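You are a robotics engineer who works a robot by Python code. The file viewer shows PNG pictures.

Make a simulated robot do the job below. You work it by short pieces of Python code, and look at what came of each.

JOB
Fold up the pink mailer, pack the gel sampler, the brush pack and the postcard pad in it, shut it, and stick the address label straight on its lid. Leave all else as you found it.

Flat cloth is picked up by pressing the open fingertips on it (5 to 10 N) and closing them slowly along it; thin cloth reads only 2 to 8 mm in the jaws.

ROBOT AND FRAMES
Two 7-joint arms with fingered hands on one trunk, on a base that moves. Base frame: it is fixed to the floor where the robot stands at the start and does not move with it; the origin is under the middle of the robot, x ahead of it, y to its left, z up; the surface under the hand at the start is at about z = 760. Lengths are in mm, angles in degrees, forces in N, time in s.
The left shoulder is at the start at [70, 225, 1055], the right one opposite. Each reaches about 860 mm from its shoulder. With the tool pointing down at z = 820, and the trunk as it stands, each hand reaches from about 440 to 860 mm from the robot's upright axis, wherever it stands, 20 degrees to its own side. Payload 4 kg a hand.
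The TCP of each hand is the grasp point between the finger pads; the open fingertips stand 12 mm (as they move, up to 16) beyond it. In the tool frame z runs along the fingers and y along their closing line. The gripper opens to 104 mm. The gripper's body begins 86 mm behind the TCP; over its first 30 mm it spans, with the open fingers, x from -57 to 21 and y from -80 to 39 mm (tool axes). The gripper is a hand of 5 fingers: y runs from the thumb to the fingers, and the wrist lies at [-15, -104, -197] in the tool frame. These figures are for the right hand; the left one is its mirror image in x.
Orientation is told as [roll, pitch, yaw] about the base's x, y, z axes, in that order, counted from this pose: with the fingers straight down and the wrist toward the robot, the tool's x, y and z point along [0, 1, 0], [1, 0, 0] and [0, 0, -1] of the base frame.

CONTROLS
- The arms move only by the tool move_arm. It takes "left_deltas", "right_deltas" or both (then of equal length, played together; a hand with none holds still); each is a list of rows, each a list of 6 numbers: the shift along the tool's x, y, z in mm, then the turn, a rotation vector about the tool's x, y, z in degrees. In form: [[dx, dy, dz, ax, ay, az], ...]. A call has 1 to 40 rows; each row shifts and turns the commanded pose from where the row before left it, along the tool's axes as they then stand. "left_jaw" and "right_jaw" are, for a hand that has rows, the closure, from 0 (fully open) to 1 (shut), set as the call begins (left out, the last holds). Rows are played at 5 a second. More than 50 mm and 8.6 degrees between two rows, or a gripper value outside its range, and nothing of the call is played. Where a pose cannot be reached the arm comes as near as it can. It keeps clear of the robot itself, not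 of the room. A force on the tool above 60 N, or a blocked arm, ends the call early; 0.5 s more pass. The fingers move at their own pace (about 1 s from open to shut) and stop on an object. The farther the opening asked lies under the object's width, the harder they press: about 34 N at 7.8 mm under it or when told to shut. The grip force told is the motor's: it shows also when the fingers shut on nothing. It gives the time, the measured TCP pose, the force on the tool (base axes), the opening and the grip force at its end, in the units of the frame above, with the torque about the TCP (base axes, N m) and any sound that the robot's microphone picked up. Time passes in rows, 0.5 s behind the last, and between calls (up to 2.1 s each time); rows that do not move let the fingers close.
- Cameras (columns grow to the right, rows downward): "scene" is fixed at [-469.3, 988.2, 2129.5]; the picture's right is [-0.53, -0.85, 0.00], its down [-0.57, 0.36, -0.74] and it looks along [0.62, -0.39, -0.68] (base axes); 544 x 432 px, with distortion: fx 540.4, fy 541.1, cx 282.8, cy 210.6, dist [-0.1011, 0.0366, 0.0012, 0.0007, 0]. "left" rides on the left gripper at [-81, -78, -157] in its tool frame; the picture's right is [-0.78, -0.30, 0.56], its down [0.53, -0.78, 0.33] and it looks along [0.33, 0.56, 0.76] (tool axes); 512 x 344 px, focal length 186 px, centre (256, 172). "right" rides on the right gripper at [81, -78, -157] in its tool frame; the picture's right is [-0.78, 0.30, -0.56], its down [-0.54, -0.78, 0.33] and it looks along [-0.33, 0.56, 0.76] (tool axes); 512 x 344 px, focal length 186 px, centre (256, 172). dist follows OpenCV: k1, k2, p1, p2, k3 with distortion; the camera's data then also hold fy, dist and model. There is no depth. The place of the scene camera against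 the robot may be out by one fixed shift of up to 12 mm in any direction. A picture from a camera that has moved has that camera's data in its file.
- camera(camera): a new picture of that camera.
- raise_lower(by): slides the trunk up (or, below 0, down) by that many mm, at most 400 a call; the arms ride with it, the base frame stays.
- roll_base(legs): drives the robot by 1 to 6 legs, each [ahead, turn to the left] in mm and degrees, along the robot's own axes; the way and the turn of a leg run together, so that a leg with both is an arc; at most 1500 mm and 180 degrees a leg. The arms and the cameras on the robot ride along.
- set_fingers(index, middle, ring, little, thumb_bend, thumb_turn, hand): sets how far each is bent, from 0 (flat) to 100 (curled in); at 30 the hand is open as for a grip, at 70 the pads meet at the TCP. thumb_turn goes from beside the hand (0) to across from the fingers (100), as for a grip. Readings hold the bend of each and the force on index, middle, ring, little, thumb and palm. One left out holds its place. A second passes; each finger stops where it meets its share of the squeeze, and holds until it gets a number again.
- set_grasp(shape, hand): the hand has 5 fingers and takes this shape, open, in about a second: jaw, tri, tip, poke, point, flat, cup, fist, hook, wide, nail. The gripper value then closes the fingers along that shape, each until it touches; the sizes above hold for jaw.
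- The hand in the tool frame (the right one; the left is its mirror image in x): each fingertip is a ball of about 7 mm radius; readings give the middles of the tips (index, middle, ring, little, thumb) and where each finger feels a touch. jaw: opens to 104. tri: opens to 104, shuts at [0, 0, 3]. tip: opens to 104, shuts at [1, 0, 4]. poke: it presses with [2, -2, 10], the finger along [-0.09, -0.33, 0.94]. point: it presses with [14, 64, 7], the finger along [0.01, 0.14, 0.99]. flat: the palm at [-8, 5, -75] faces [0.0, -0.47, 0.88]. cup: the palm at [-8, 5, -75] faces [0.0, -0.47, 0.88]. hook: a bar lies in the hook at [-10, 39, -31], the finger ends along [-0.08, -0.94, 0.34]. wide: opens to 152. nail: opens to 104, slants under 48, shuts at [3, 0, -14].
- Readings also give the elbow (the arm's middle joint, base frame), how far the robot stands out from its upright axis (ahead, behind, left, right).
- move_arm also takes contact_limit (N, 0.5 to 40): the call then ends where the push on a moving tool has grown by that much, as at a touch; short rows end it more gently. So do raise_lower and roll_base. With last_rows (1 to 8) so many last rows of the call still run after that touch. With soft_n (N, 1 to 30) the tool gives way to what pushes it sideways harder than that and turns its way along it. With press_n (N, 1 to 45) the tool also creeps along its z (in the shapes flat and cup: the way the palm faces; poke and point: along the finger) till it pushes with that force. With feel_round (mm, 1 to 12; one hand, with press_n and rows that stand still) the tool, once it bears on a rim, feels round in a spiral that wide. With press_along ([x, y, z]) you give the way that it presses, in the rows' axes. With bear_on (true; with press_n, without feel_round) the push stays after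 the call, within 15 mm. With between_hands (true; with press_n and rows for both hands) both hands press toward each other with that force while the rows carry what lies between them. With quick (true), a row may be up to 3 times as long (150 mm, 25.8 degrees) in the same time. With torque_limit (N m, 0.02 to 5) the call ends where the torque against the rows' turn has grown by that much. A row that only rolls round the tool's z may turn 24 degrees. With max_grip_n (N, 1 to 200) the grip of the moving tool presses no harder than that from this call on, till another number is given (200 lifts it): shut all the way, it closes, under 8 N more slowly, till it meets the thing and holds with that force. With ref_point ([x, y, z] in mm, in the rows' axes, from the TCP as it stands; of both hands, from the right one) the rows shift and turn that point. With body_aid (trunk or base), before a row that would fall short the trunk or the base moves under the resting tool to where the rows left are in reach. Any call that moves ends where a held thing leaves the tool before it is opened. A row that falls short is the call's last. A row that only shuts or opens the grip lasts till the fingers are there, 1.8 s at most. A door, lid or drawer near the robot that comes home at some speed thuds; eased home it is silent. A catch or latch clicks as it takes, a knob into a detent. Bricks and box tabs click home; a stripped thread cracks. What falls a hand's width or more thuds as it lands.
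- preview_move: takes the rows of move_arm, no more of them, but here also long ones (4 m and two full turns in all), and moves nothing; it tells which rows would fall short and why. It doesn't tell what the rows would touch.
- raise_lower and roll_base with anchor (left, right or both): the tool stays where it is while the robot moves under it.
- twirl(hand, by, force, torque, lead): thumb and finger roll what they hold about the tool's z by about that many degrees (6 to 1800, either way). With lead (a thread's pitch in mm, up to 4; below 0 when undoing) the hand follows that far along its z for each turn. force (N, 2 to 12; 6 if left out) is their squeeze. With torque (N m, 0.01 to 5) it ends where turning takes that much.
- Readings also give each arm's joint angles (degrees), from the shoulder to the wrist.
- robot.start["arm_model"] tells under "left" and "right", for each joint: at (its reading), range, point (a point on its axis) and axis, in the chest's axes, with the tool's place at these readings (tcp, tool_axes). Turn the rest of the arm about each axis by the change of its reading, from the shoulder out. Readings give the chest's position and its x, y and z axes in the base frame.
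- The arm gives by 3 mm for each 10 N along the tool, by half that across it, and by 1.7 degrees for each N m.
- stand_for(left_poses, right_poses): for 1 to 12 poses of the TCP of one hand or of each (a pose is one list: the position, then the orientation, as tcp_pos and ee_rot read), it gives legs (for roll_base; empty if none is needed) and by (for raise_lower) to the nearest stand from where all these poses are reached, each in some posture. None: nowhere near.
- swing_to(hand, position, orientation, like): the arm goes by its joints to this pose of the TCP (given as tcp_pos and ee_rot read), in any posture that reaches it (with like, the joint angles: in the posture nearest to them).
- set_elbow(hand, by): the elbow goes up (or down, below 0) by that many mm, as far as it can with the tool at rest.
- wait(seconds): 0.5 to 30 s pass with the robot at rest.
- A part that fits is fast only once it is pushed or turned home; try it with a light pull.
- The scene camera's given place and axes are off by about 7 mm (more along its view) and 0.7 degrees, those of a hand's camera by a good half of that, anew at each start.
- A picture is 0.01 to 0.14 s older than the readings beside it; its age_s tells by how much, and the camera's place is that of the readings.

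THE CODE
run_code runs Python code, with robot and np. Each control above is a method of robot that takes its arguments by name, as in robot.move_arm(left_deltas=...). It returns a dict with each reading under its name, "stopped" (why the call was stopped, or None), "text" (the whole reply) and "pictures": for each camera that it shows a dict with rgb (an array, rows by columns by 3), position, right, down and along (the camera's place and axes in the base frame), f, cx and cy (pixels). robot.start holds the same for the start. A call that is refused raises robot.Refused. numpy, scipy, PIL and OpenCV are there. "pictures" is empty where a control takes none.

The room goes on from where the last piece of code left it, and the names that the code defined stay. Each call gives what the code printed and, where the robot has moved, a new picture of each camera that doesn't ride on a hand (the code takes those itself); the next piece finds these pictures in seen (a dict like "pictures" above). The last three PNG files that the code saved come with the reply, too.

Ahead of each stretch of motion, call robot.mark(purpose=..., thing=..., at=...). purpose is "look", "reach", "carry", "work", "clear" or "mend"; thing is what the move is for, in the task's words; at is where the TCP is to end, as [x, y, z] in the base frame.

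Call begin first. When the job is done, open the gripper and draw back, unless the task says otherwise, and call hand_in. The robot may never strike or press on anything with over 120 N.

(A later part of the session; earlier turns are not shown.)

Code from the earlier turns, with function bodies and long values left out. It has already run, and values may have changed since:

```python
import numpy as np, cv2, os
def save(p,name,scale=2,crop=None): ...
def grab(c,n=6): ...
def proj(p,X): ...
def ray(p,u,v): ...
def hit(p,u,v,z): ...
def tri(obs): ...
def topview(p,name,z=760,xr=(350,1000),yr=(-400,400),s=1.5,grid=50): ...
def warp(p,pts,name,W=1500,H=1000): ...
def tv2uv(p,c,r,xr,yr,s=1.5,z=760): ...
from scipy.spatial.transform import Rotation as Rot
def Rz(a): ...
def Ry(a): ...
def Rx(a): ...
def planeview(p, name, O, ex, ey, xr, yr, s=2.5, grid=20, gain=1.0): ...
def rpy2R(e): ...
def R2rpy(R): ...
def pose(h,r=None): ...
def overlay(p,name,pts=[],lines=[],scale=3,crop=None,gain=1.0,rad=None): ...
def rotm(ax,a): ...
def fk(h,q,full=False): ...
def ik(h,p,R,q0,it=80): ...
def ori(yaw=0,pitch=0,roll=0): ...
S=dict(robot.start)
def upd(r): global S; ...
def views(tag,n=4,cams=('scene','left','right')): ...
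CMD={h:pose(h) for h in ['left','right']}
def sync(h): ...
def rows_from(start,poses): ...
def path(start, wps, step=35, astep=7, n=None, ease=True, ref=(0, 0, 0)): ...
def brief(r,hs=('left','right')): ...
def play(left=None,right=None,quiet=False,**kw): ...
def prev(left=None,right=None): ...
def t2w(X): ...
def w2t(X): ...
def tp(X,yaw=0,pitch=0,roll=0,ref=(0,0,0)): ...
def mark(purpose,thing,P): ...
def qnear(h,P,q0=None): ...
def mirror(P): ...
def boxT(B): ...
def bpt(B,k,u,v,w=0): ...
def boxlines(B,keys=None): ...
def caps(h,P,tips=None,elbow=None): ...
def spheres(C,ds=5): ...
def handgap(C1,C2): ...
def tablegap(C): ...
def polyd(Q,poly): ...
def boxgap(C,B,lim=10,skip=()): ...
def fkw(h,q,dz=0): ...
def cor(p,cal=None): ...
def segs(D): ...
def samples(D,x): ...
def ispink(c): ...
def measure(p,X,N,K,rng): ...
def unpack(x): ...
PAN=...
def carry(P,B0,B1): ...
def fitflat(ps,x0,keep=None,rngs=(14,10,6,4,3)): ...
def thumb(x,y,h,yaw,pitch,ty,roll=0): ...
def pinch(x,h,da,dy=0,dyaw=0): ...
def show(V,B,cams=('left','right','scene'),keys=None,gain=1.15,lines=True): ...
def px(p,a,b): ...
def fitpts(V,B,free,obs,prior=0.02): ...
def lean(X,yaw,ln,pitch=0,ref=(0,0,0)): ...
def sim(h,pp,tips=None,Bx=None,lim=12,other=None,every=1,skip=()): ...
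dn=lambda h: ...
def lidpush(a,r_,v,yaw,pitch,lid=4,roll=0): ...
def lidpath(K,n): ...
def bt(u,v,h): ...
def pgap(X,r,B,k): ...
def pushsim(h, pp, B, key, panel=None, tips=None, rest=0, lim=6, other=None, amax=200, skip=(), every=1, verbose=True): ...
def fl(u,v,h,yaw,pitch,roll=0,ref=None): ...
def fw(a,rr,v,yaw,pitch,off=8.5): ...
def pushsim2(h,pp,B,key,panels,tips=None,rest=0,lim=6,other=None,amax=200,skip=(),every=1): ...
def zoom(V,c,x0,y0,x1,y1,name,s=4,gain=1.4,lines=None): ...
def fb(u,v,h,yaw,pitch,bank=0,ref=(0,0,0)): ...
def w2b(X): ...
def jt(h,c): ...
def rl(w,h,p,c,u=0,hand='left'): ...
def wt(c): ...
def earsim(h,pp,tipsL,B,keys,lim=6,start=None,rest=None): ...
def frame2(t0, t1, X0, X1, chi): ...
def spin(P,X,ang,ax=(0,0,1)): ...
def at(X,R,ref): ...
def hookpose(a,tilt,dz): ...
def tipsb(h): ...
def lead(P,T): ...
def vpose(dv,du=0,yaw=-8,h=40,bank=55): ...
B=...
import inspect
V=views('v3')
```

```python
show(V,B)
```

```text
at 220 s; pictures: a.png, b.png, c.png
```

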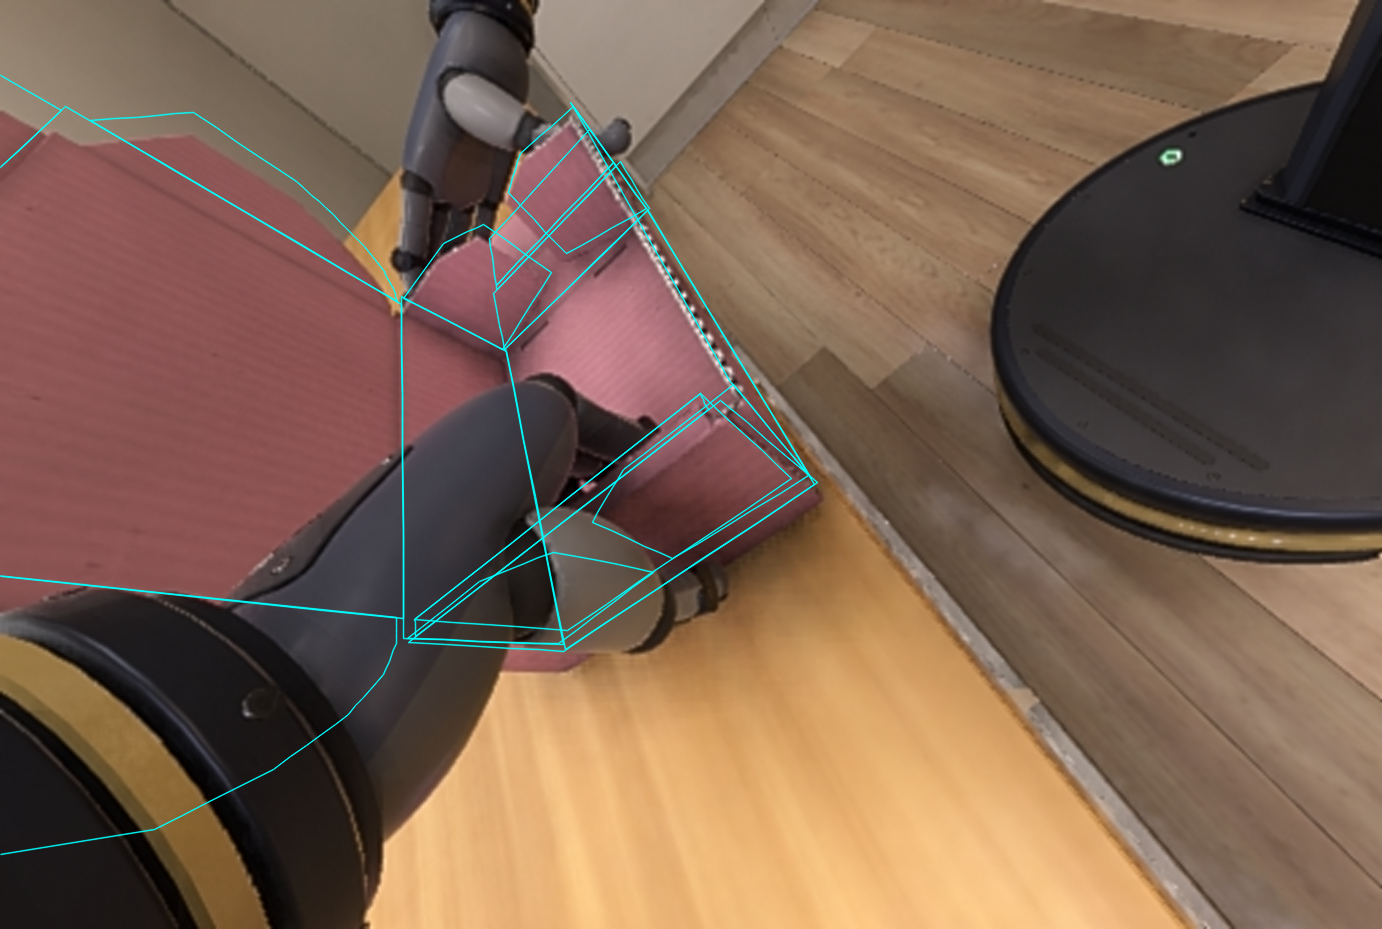

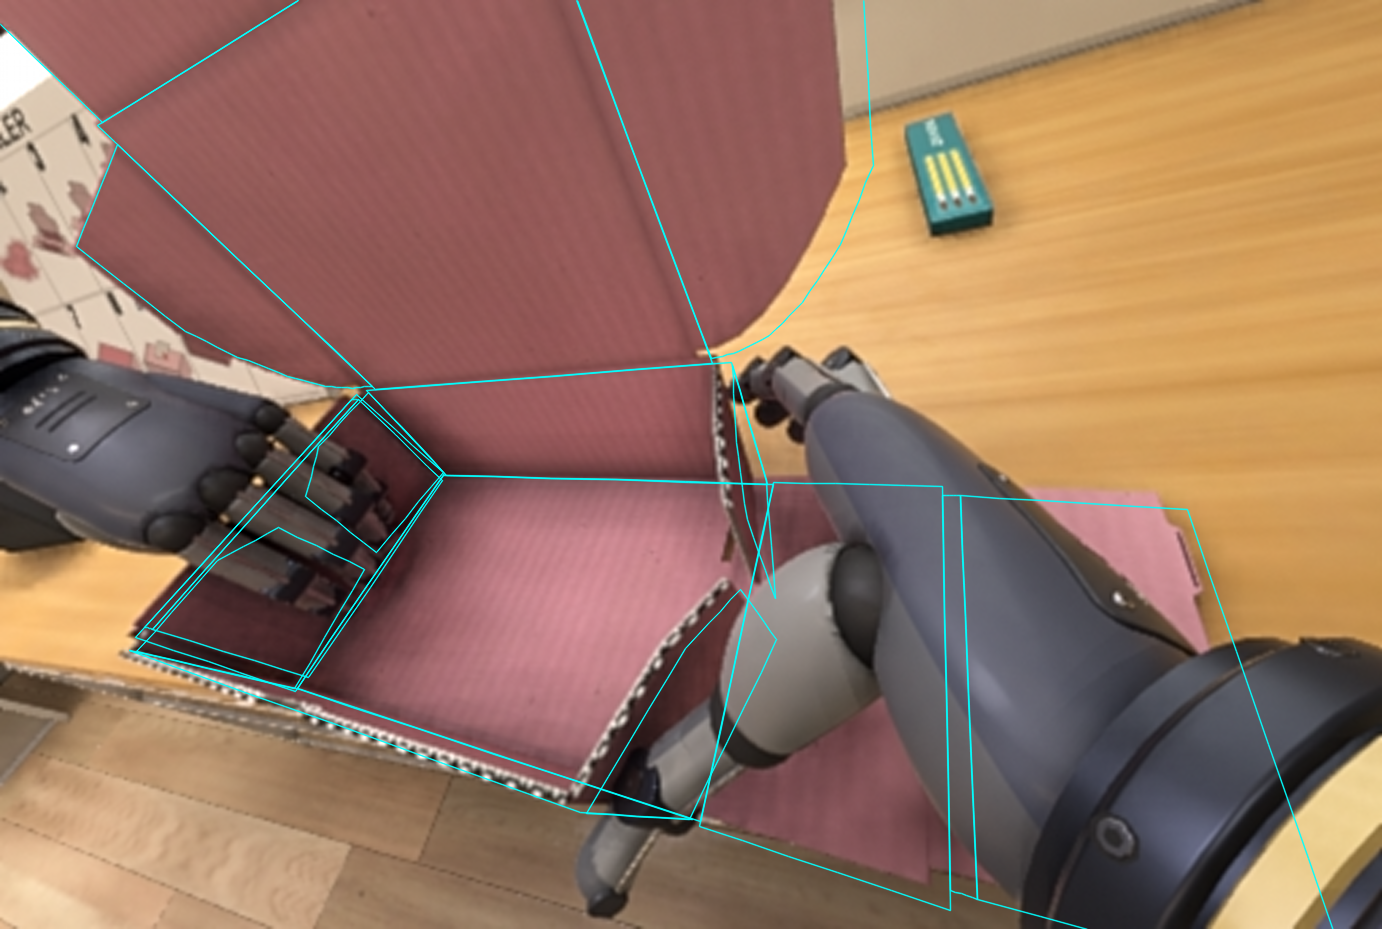

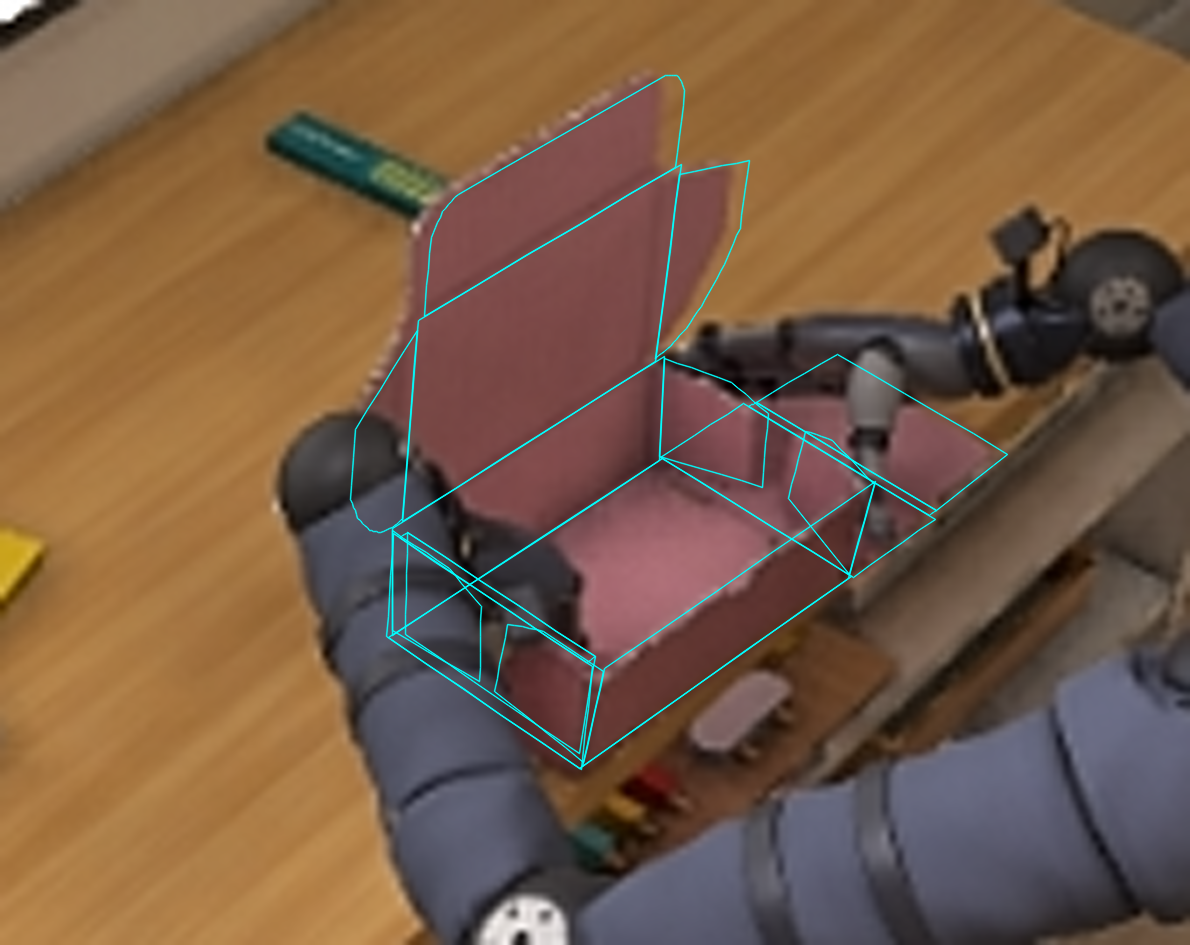

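```python
obs=[('right','front',-142.4,-109.8,570,797),('right','front',-142.4,109.8,122,652),('right','back',141.4,-109.8,716,355),('right','back',141.4,109.8,358,389),('right','innerR',63,-263.5,1158,493),
('left','base',-69,112.7,820,500),('left','front',-142.4,-109.8,574,120),('left','back',141.4,-109.8,405,310)]
B=fitpts(V,B,['x','y','yaw','front','back'],obs)
show(V,B,cams=('left','right'))
print(tipsb('right'),tipsb('left'))
brief(S)
```

```text
{'x': 30.3, 'y': -3.5, 'yaw': -5.3, 'front': 83.2, 'back': 85.8} res [-1.1, -0.2, -0.2, -0.1, 0.2, 0.4, 0.5, 0.1, -0.6, -0.0, -0.8, -1.6, -1.6, -4.3, -3.0, -0.9]
[[77.9, -114.9, 53.1], [78.1, -123.7, 38.0], [77.2, -136.9, 26.1], [70.1, -163.9, 23.8], [-87.2, -111.9, 48.2]] [[-29.5, 95.1, 13.1], [-12.5, 95.6, 13.2], [4.8, 93.8, 16.9], [19.7, 92.2, 29.3], [-20.9, 122.3, 14.2]]
t 219.6 stopped None
  left tcp [637.5  48.5 778. ] T [ 19.1 114.   17.7] err [ 0.1 -0.   0.1] 0.0 F [-0.5  0.9 -0.1] w 12.9 ff [0.9, 0.2, 0.0, 0.0, 1.5, 0.0] q [49, 32, -53, 83, 88, -79, -63]
  right tcp [ 700.1 -162.6  800.2] T [  16.4 -106.2   39.9] err [0.1 0.9 0. ] 0.0 F [ 0.2  0.4 -0.3] w 150.2 ff [0.0, 0.1, 0.0, 0.0, 0.0, 0.0] q [1, 22, -9, 111, 50, -50, 38]
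   left_touch [[-7.2, 16.1, 4.9], [11.4, 14.6, 5.3], None, None, [0.9, 0.8, 4.0]]
   right joints allow a turn about the tool's z of [140.0, -190.0]
at 220 s; pictures: a.png, b.png
```

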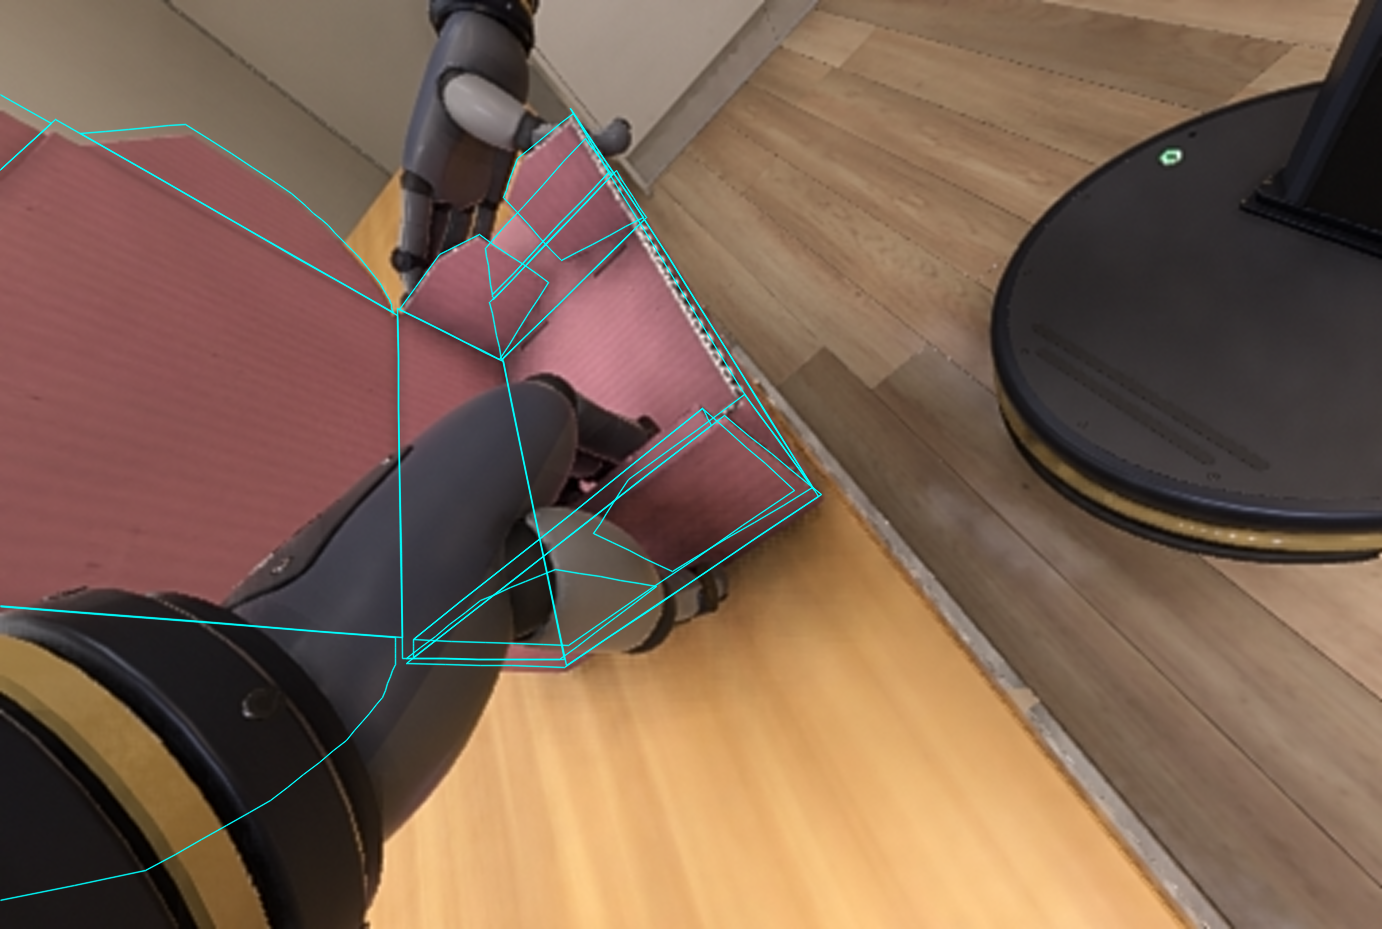

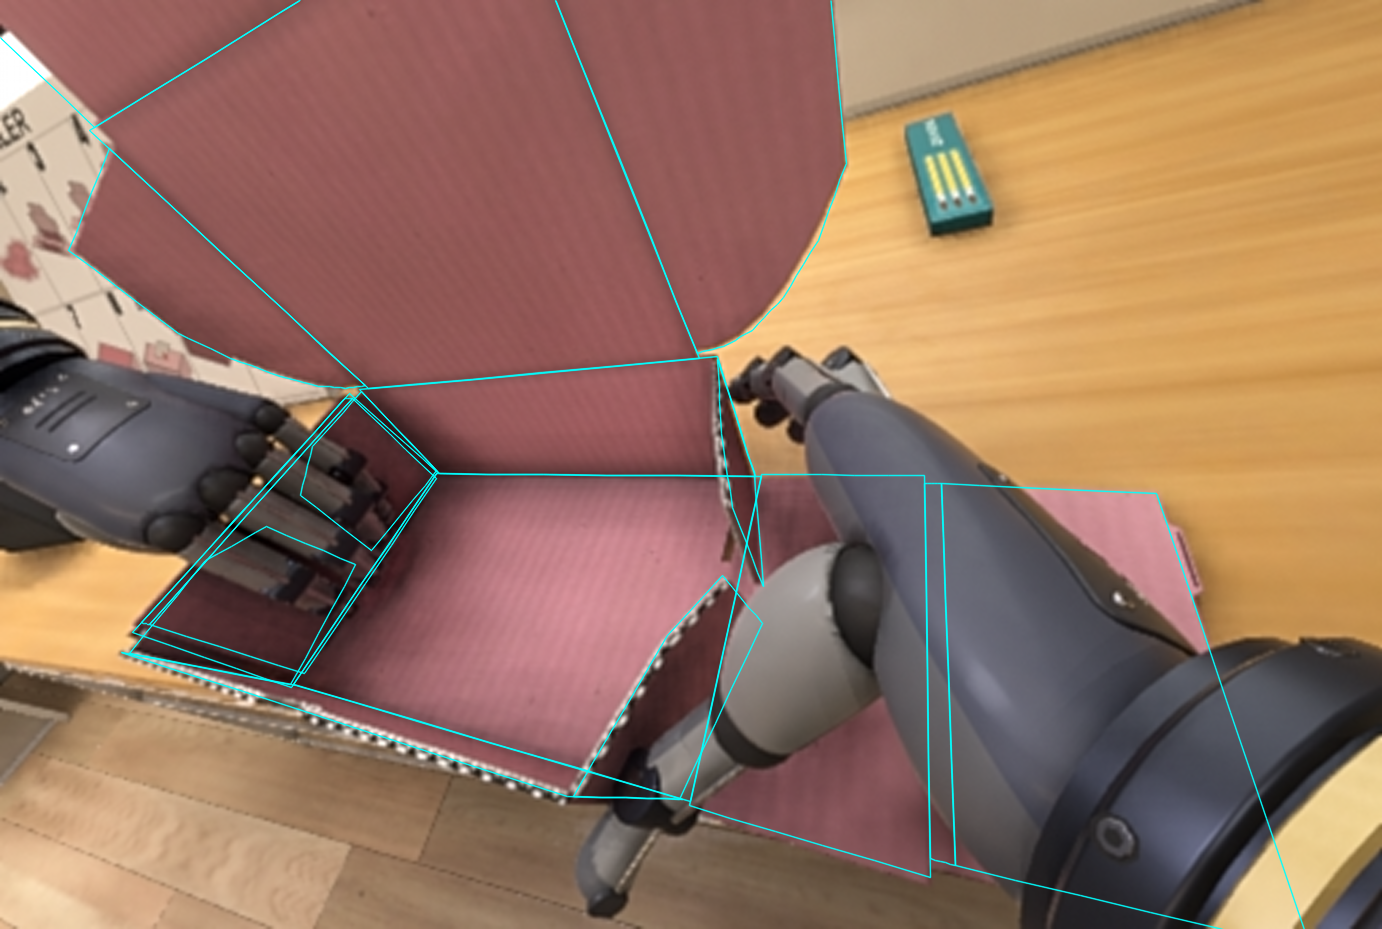

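```python
for dv,yaw in [(1,-1.5),(3,-1.5),(1,0),(3,0)]:
    P,a,b=vpose(dv,0,yaw)
    print(dv,yaw,np.round(w2t(P[0]),1),[np.round(w2b(P[0]+P[1]@np.array(t)),1).tolist() for t in S['right_fingertips']])
    print(boxgap(caps('right',P,np.array(S['right_fingertips'])),B,8))
print(np.round(w2t(CMD['right'][0]),1), np.degrees(Rot.from_matrix(P[1]@CMD['right'][1].T).as_rotvec()))
```

```text
1 -1.5 [  21.1 -104.1   40. ] [[82.5, -111.2, 53.5], [82.9, -120.0, 38.4], [82.2, -133.3, 26.5], [75.5, -160.3, 24.3], [-82.6, -110.6, 48.1]]
front/thumb:-2.3 back/f0:-1.2 back/f1:6.2 earFR/thumb:-2.3 earBR/f0:-1.3 earBR/f1:6.1
3 -1.5 [  21.3 -102.1   40. ] [[82.5, -109.2, 53.5], [82.9, -118.0, 38.4], [82.2, -131.3, 26.5], [75.5, -158.3, 24.3], [-82.6, -108.6, 48.1]]
front/thumb:-3.4 back/f0:-2.5 back/f1:4.8 earFR/thumb:-3.3 earBR/f0:-3 earBR/f1:4.9
1 0 [  20.9 -104.1   40. ] [[82.5, -109.0, 53.5], [83.1, -117.8, 38.4], [82.8, -131.1, 26.5], [76.8, -158.3, 24.3], [-82.6, -112.7, 48.1]]
front/thumb:-0.8 back/f0:-2.4 back/f1:4.9 earFR/thumb:-1.1 earBR/f0:-2.9 earBR/f1:5
3 0 [  21.1 -102.1   40. ] [[82.5, -107.0, 53.5], [83.1, -115.8, 38.4], [82.8, -129.1, 26.5], [76.8, -156.3, 24.3], [-82.6, -110.7, 48.1]]
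front/thumb:-2.3 back/f0:-4.1 back/f1:3.8 earFR/thumb:-2.4 earBR/f0:-4.2 earBR/f1:3.6 earBR/f0p:6.9
[  16.4 -107.1   39.9] [-0.06088212 -0.2151749   2.33331605]
at 220 s; pictures: none, as the robot has not moved
```

```python
P,a,b=vpose(1.5,0,-1.0)
mark('work','pink mailer: hold front and back walls upright',P)
r=play(right=path(CMD['right'],[P],n=2,ease=False))
print(tipsb('right'))
```

```text
t 220.5 stopped None
  left tcp [637.8  50.1 778.8] T [ 19.8 115.4  18.5] err [0.9 1.4 0.9] 0.1 F [ 0.2  4.7 -0.2] w 11.4 ff [1.1, 0.3, 0.0, 0.1, 4.6, 0.1] q [49, 32, -53, 83, 88, -79, -63]
  right tcp [ 703.1 -158.6  800.8] T [  20.5 -103.3   40.5] err [-0.6  0.4  0.5] 0.2 F [-0.7 -2.5  0.4] w 151.9 ff [0.2, 0.0, 0.1, 0.1, 2.8, 0.0] q [3, 22, -10, 110, 52, -50, 37]
   left_touch [[-6.8, 14.9, 3.6], [11.0, 13.5, 5.0], None, None, [1.6, 1.6, 0.7]]
   right_touch [None, None, None, None, [1.9, -73.1, -16.5]]
   right joints allow a turn about the tool's z of [140.0, -190.0]
[[81.8, -109.0, 52.5], [82.3, -118.3, 38.6], [81.8, -131.6, 26.7], [75.3, -158.7, 24.4], [-84.5, -112.4, 49.2]]
at 221 s; pictures: scene
```

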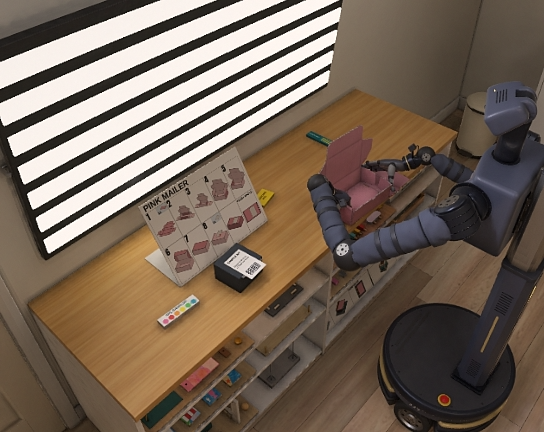

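```python
r=play(right=[CMD['right']]*4,right_jaw=1,max_grip_n=7)
print(tipsb('right'))
V=views('v4');show(V,B,cams=('left','right'))
```

```text
t 222.4 stopped None
  left tcp [637.9  47.5 779.4] T [ 19.1 112.9  19.1] err [ 0.2 -1.1  1.5] 0.0 F [ 0.4 -1.3  1. ] w 18.6 ff [0.7, 0.2, 0.0, 0.1, 0.9, 0.1] q [49, 32, -53, 83, 88, -79, -63]
  right tcp [ 702.9 -158.4  801. ] T [  20.3 -103.    40.7] err [-0.7  0.6  0.7] 0.3 F [-0.3 -1.8 -0.9] w 146.9 ff [0.7, 0.1, 0.1, 0.0, 0.9, 0.1] q [3, 22, -10, 110, 52, -50, 37]
   left_mean force [-0.2, 4.87, 0.14]
   left_touch [[-6.9, 13.9, 5.0], None, None, None, [3.4, -4.2, 4.0]]
   right_mean force [0.23, -5.25, 1.08]
   right_touch [[9.7, 76.7, -10.5], None, None, None, [3.2, -70.0, -10.8]]
   right joints allow a turn about the tool's z of [140.0, -190.0]
[[78.9, -109.6, 53.3], [75.9, -113.7, 36.4], [74.3, -124.6, 23.9], [67.8, -149.0, 22.1], [-80.1, -108.6, 47.1]]
at 222 s; pictures: scene, a.png, b.png
```

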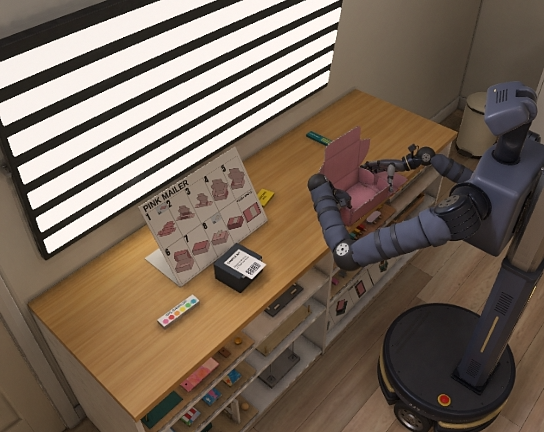

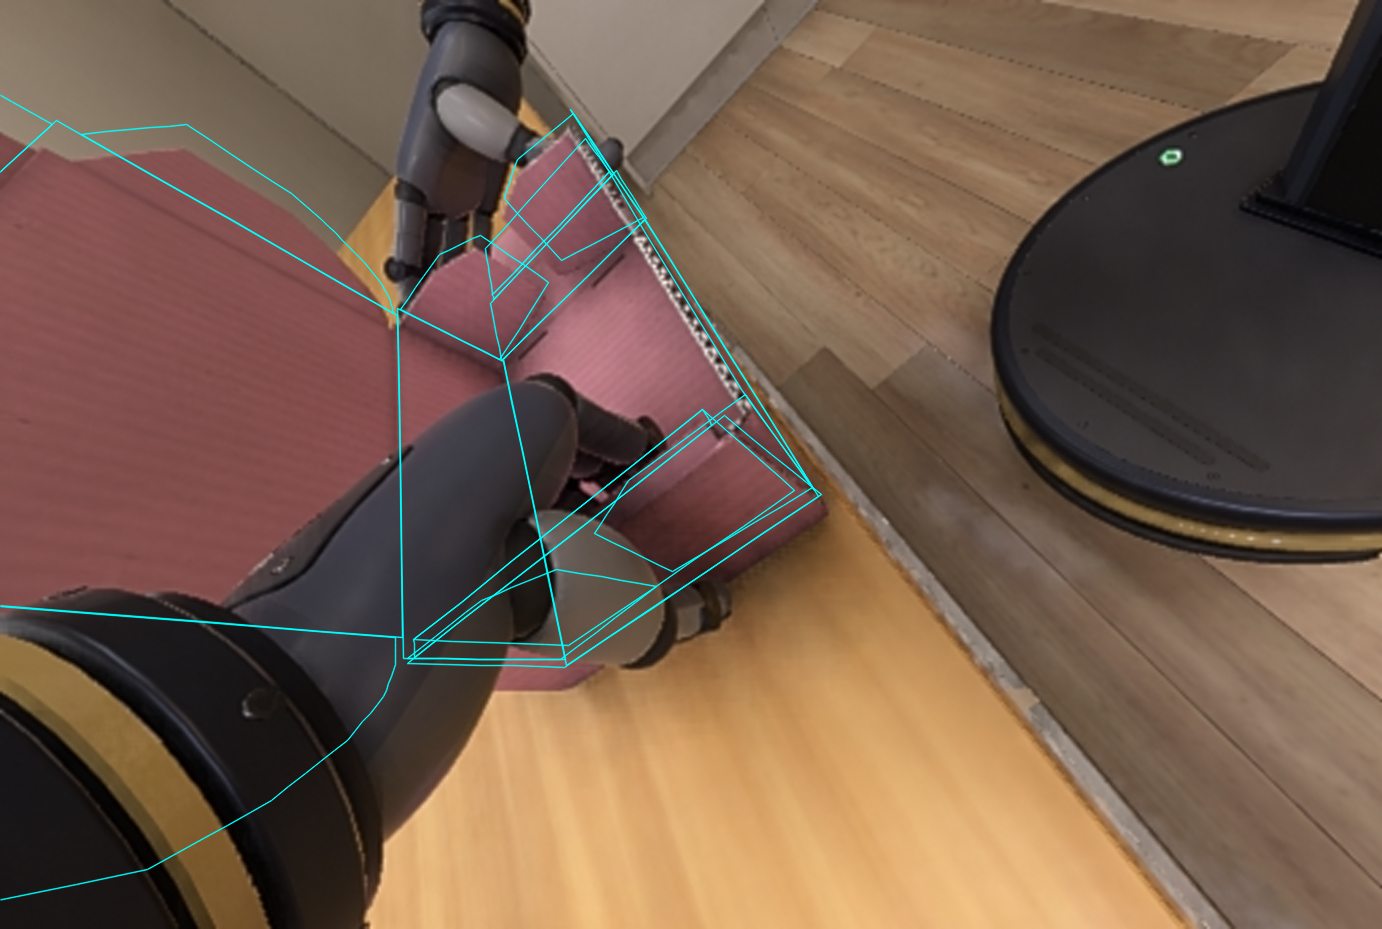

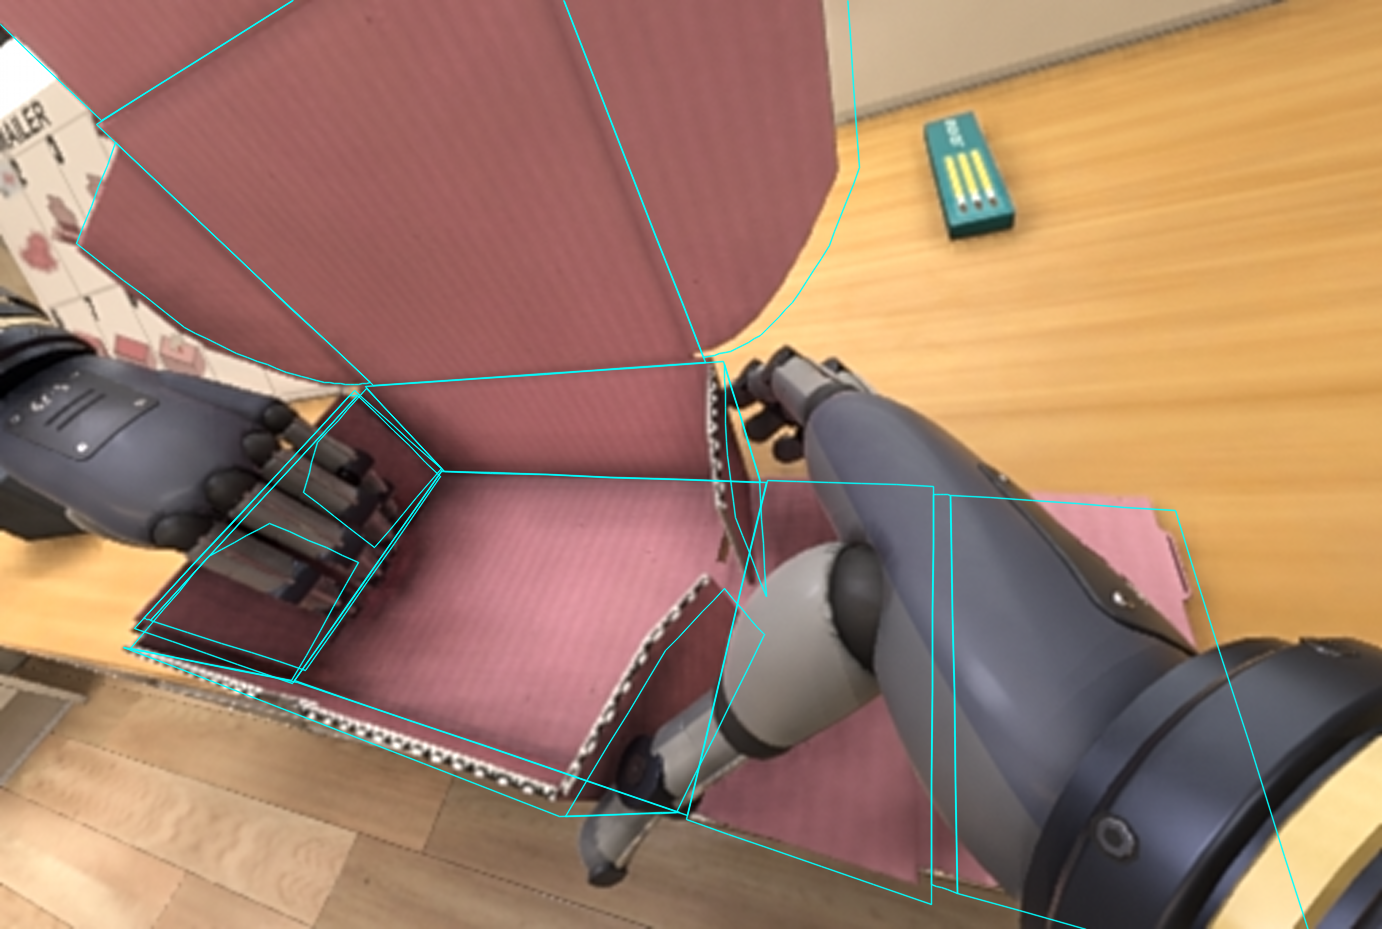

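```python
print({k:S[k] for k in S if 'bend' in k or 'grip' in k or 'finger' in k})
show(V,B,cams=('left','right'),lines=False)
zoom(V,'right',500,700,780,900,'a.png',s=4)
zoom(V,'right',60,560,400,740,'b.png',s=4)
zoom(V,'right',1080,470,1260,640,'c.png',s=5)
```

```text
{'left_bend': [60.0, 60.0, 60.0, 60.0, 69.0, 100.0], 'left_finger forces': [0.7, 0.2, 0.0, 0.1, 0.9, 0.1], 'left_fingertips': [[-6.3, 19.8, 3.4], [10.8, 19.7, 4.4], [28.2, 20.4, 0.7], [43.1, 21.0, -11.8], [2.2, -11.3, 4.4]], 'right_bend': [16.0, 20.0, 20.0, 12.0, 0.0, 100.0], 'right_finger forces': [0.7, 0.1, 0.1, 0.0, 0.9, 0.1], 'right_fingertips': [[5.7, 79.8, -14.3], [-10.5, 76.9, -8.0], [-27.0, 75.5, -9.8], [-42.5, 69.4, -28.8], [-0.5, -79.2, -11.5]]}
at 222 s; pictures: a.png, b.png, c.png
```

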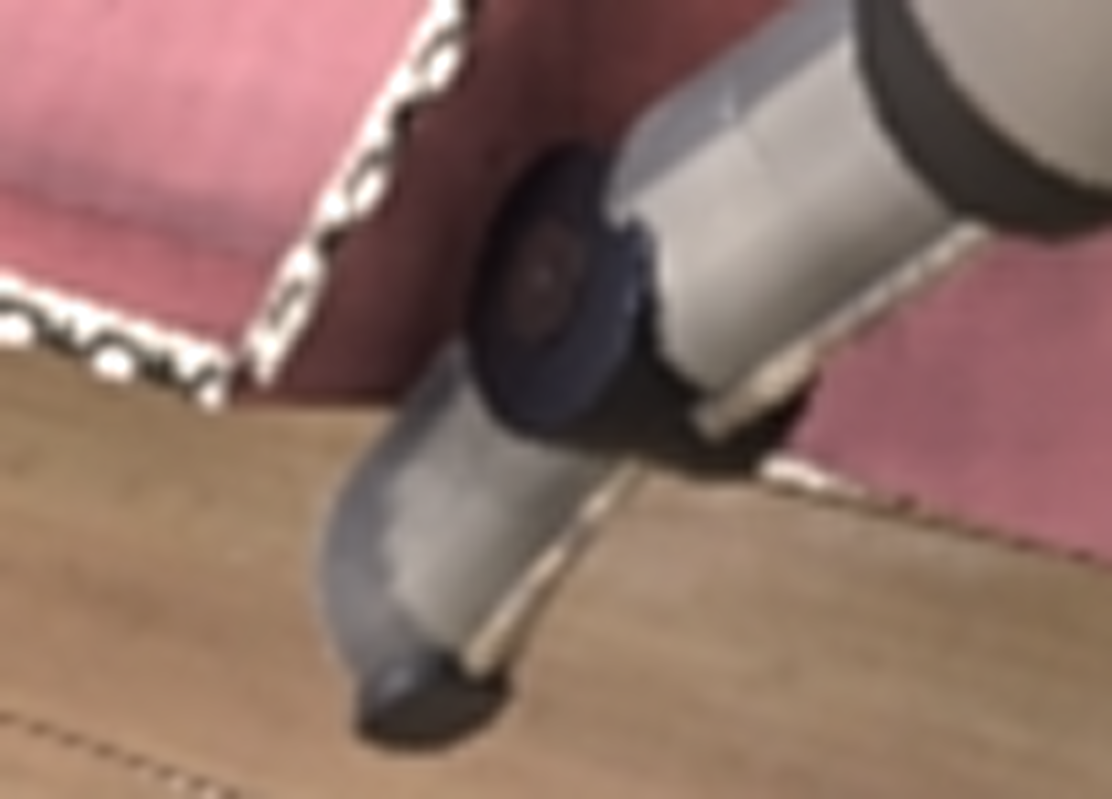

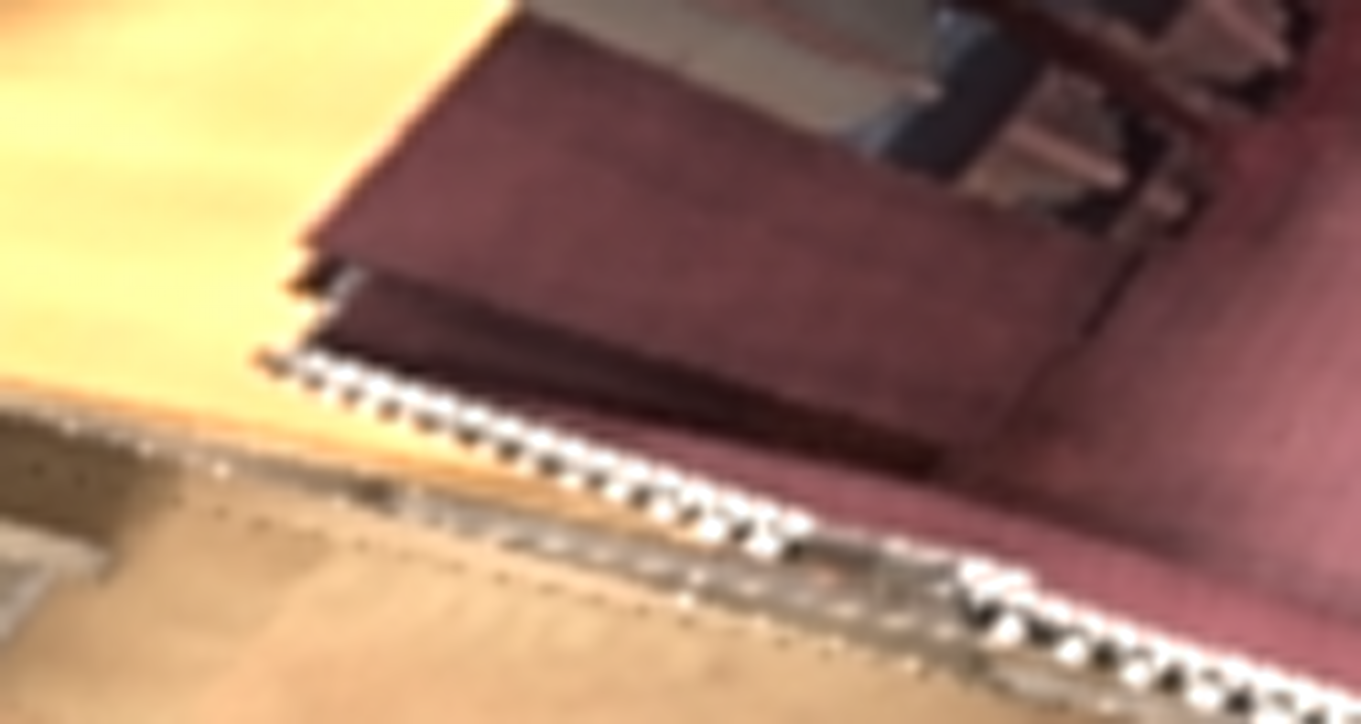

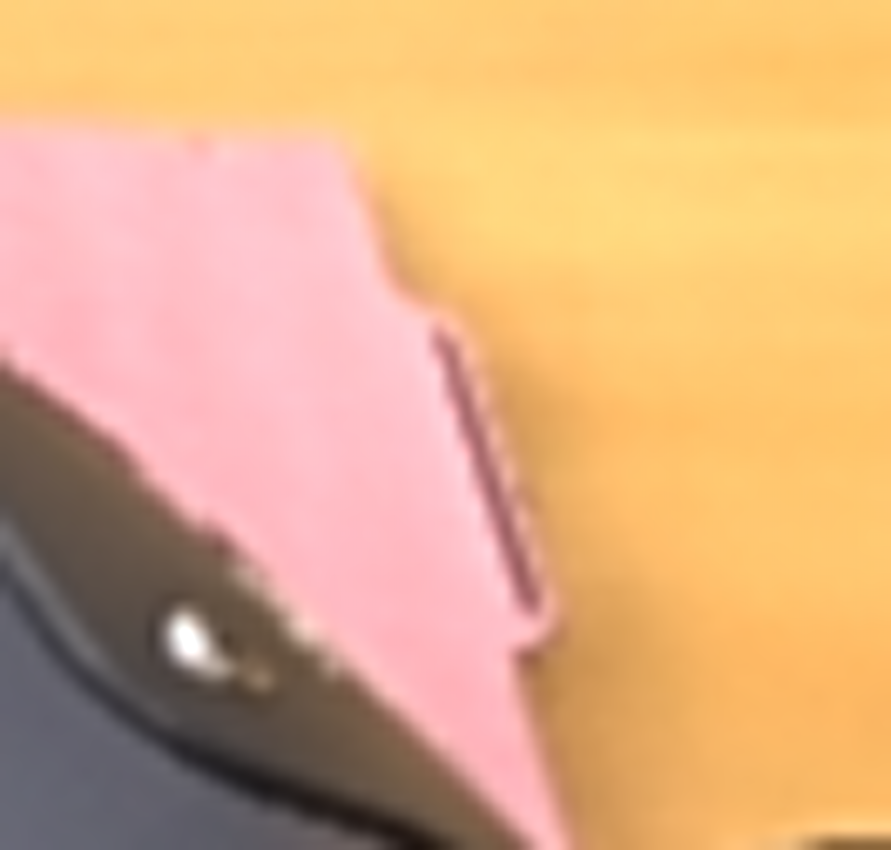

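```python
obs=[('right','front',-142.4,-109.8,557.5,795.5),('right','front',-142.4,109.8,125.5,648.4),('right','sideL',-70.3,186,131.9,630.9),('right','back',141.4,-109.8,710,358),('right','back',141.4,109.8,358,388),('right','innerR',63,-263.5,1148,495),
('right','sideR',-70.3,-186,918,872),
('left','base',-69,112.7,826,512),('left','front',-142.4,-109.8,568,128),('left','back',141.4,-109.8,401,320)]
B=fitpts(V,B,['x','y','yaw','front','back','sideL'],obs)
show(V,B,cams=('left','right'))
print(tipsb('right'),tipsb('left'))
```

```text
{'x': 32.5, 'y': 1.1, 'yaw': -4.1, 'front': 82.8, 'back': 86.5, 'sideL': 91.6} res [-1.1, -0.8, -3.0, -0.1, 0.2, -0.9, 0.1, -0.5, -0.7, 0.0, 0.0, -0.6, -0.1, 0.7, -0.9, -3.7, -0.5, -4.3, -2.5, -1.0]
[[74.8, -115.9, 53.3], [71.7, -119.9, 36.4], [69.8, -130.8, 23.9], [62.9, -155.0, 22.1], [-84.2, -111.6, 47.1]] [[-29.3, 91.4, 15.7], [-12.3, 90.1, 14.6], [5.0, 87.9, 18.3], [19.9, 86.1, 30.7], [-18.2, 121.7, 14.7]]
at 222 s; pictures: a.png, b.png
```

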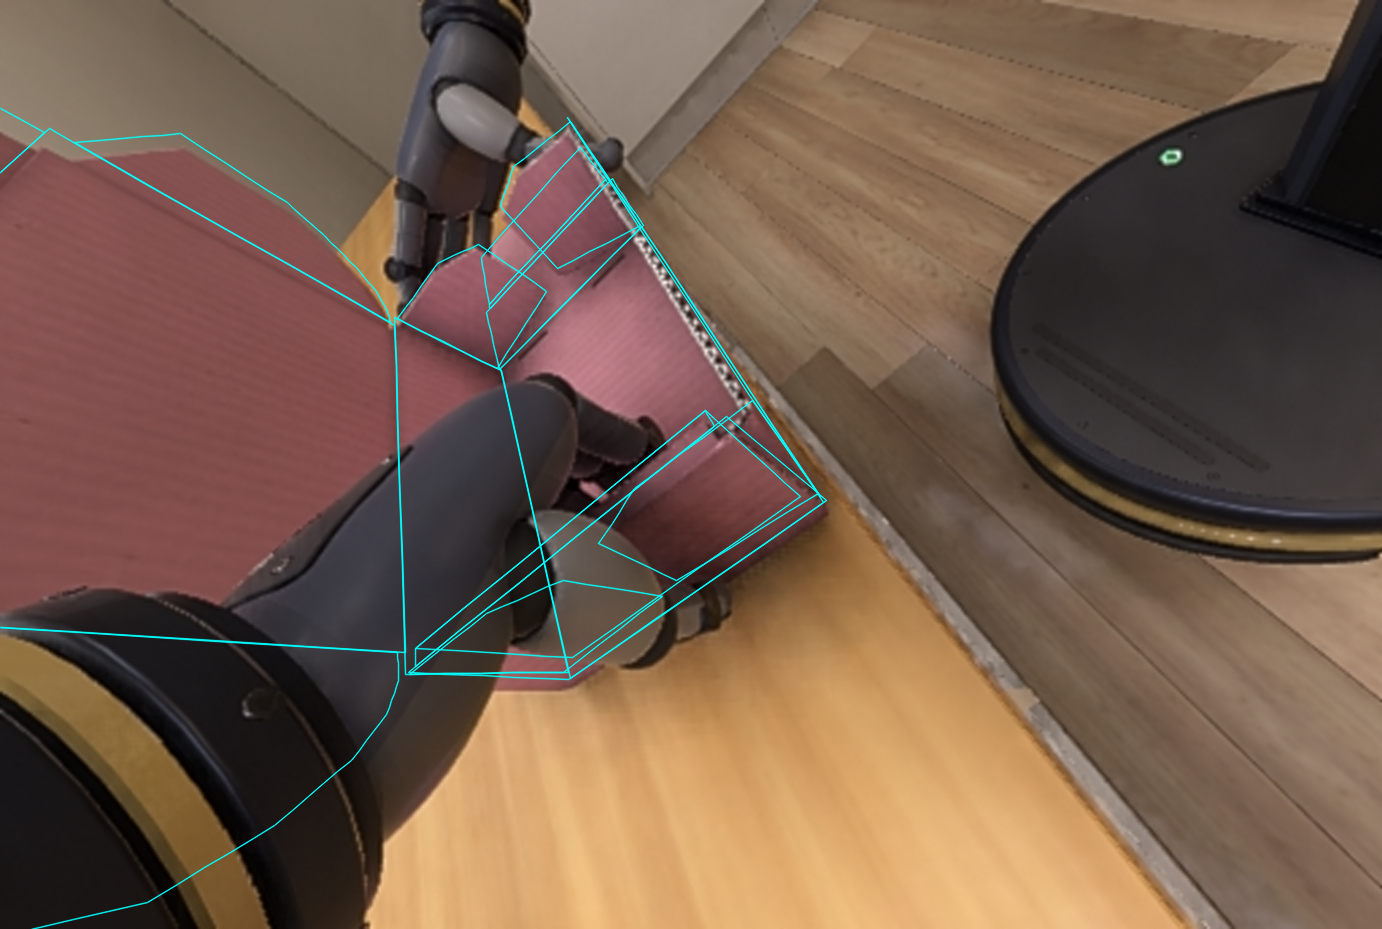

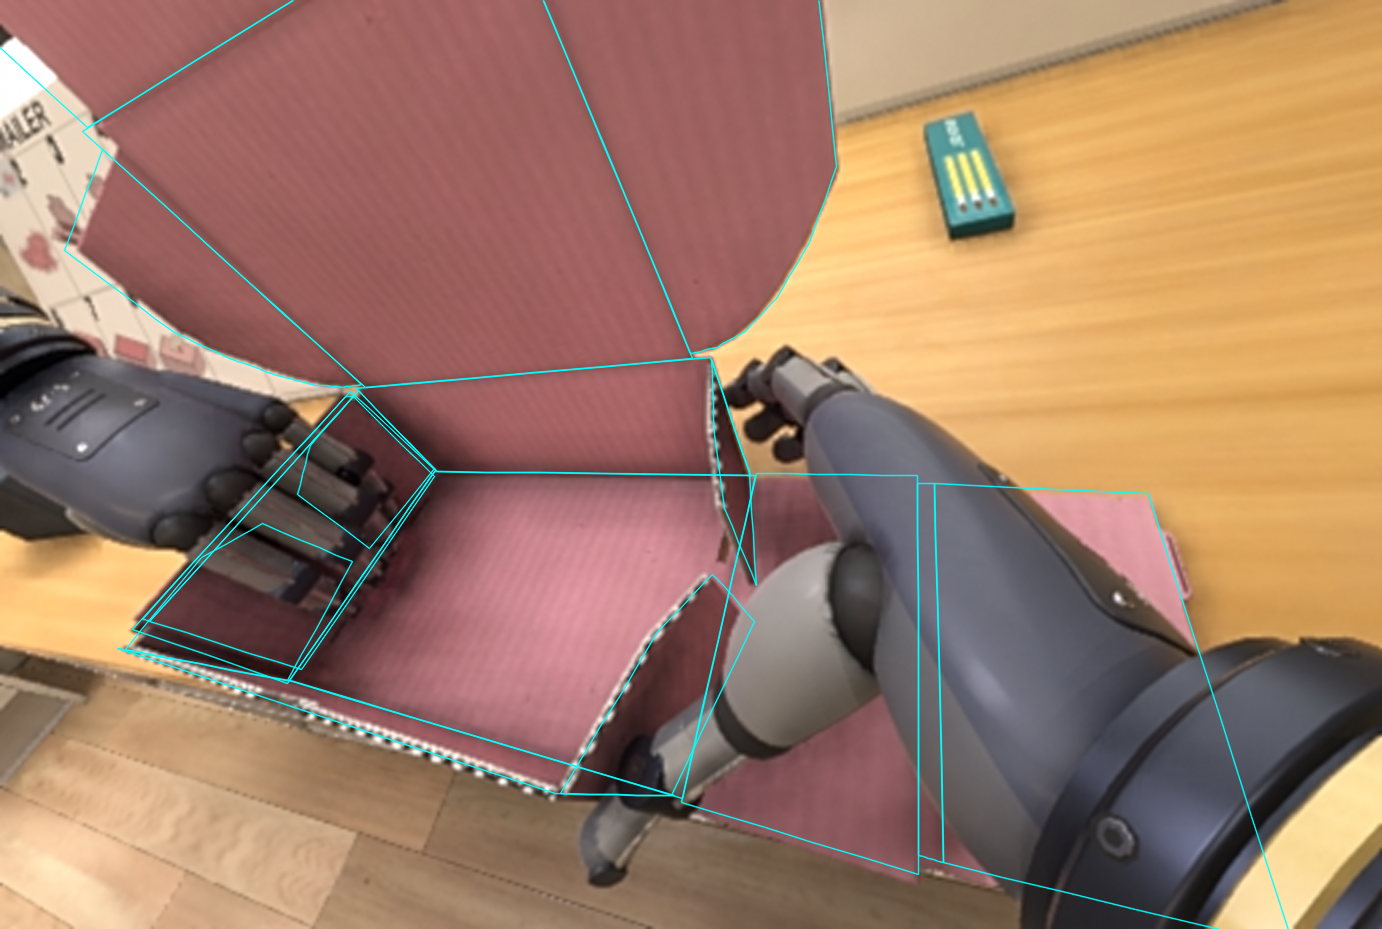

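```python
P=(CMD['left'][0]+[0,0,-9],CMD['left'][1])
mark('work','pink mailer: press left inner wall home',P)
r=play(left=path(CMD['left'],[P],n=4,ease=False)+[P],left_jaw=1,max_grip_n=4)
print(tipsb('left'),tipsb('right'),r['left_bend'])
print(r['text'][-900:])
```

```text
t 224.0 stopped None
  left tcp [638.1  48.6 773.8] T [ 19.7 113.9  13.5] err [ 0.7 -0.1  4.9] 0.4 F [0.4 3.  7. ] w 17.9 ff [1.8, 2.6, 0.4, 0.0, 4.8, 0.1] q [49, 32, -53, 82, 87, -78, -64]
  right tcp [ 702.7 -159.   801.3] T [  20.  -103.5   41. ] err [-1.1  0.1  1. ] 0.2 F [-1.2 -1.5  0.1] w 135.4 ff [2.0, 0.0, 0.0, 0.1, 2.0, 0.1] q [2, 22, -10, 110, 51, -50, 37]
   left_touch [[-9.1, 17.1, 10.0], [6.6, 15.0, 11.2], [27.0, 7.9, 1.1], None, [0.8, -5.9, 3.1]]
   right_touch [[8.6, 76.6, -6.1], None, None, None, [2.0, -67.3, -8.0]]
   left joints allow a turn about the tool's z of [120.0, -160.0]
[[-29.2, 94.3, 9.8], [-11.8, 94.0, 10.6], [6.1, 95.5, 13.7], [20.2, 92.4, 25.9], [-20.1, 123.8, 10.3]] [[72.7, -112.8, 52.3], [66.5, -119.1, 34.8], [65.3, -129.0, 22.8], [59.7, -154.4, 20.1], [-79.1, -107.8, 45.1]] [63.0, 63.0, 65.0, 65.0, 65.0, 100.0]
7, -159.0, 801.3]
right_ee_rot: [55.0, 0.1, 10.8]
right_contact_force: [-0.7, -1.8, 0.1]
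right_wrist_torque: [0.03, -0.03, -0.06]
right_width: 135.4
right_grasp_force: 5.2
right_shape: wide
right_bend: [18.0, 23.0, 23.0, 17.0, 0.0, 100.0]
right_finger forces: [2.0, 0.0, 0.0, 0.1, 2.0, 0.1]
right_fingertips: [[6.8, 78.0, -10.2], [-11.3, 72.1, -5.5], [-26.8, 71.3, -6.8], [-43.7, 66.7, -26.2], [0.1, -73.9, -6.8]]
right_touch: [[8.6, 76.6, -6.1], -, -, -, [2.0, -67.3, -8.0]]
right_joint angles: [2.4, 22.1, -9.5, 109.8, 51.4, -50.2, 36.9]
right_elbow: [376.4, -509.8, 829.1]
left joints allow a turn about the tool's z of: [120.0, -160.0]
trunk travel left (down, up): [-629.0, 311.0]
robot x, y, heading: [178.9, -207.8, 17.7]
stands out: [606.0, 270.0, 465.0, 415.0]
chest position: [174.8, -209.8, 1133.5]
chest axes: [[0.9528, 0.3036, 0.0007], [-0.3036, 0.9528, 0.0001], [-0.0006, -0.0003, 1.0]]
at 224 s; pictures: scene
```

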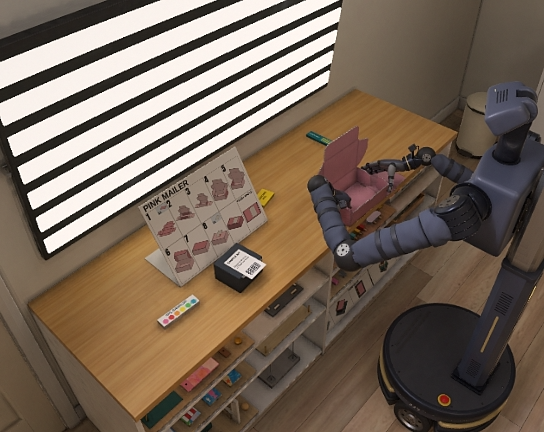

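```python
V=views('v5');show(V,B,cams=('left','right'),lines=False)
print(S['right_width'],S['left_width'])
r=robot.camera(camera='right');print(r['text'][:300]); print([k for k in r])
```

```text
135.4 17.9
taken
['stopped', 'text', 'taken', 'pictures']
at 225 s; pictures: a.png, b.png
```

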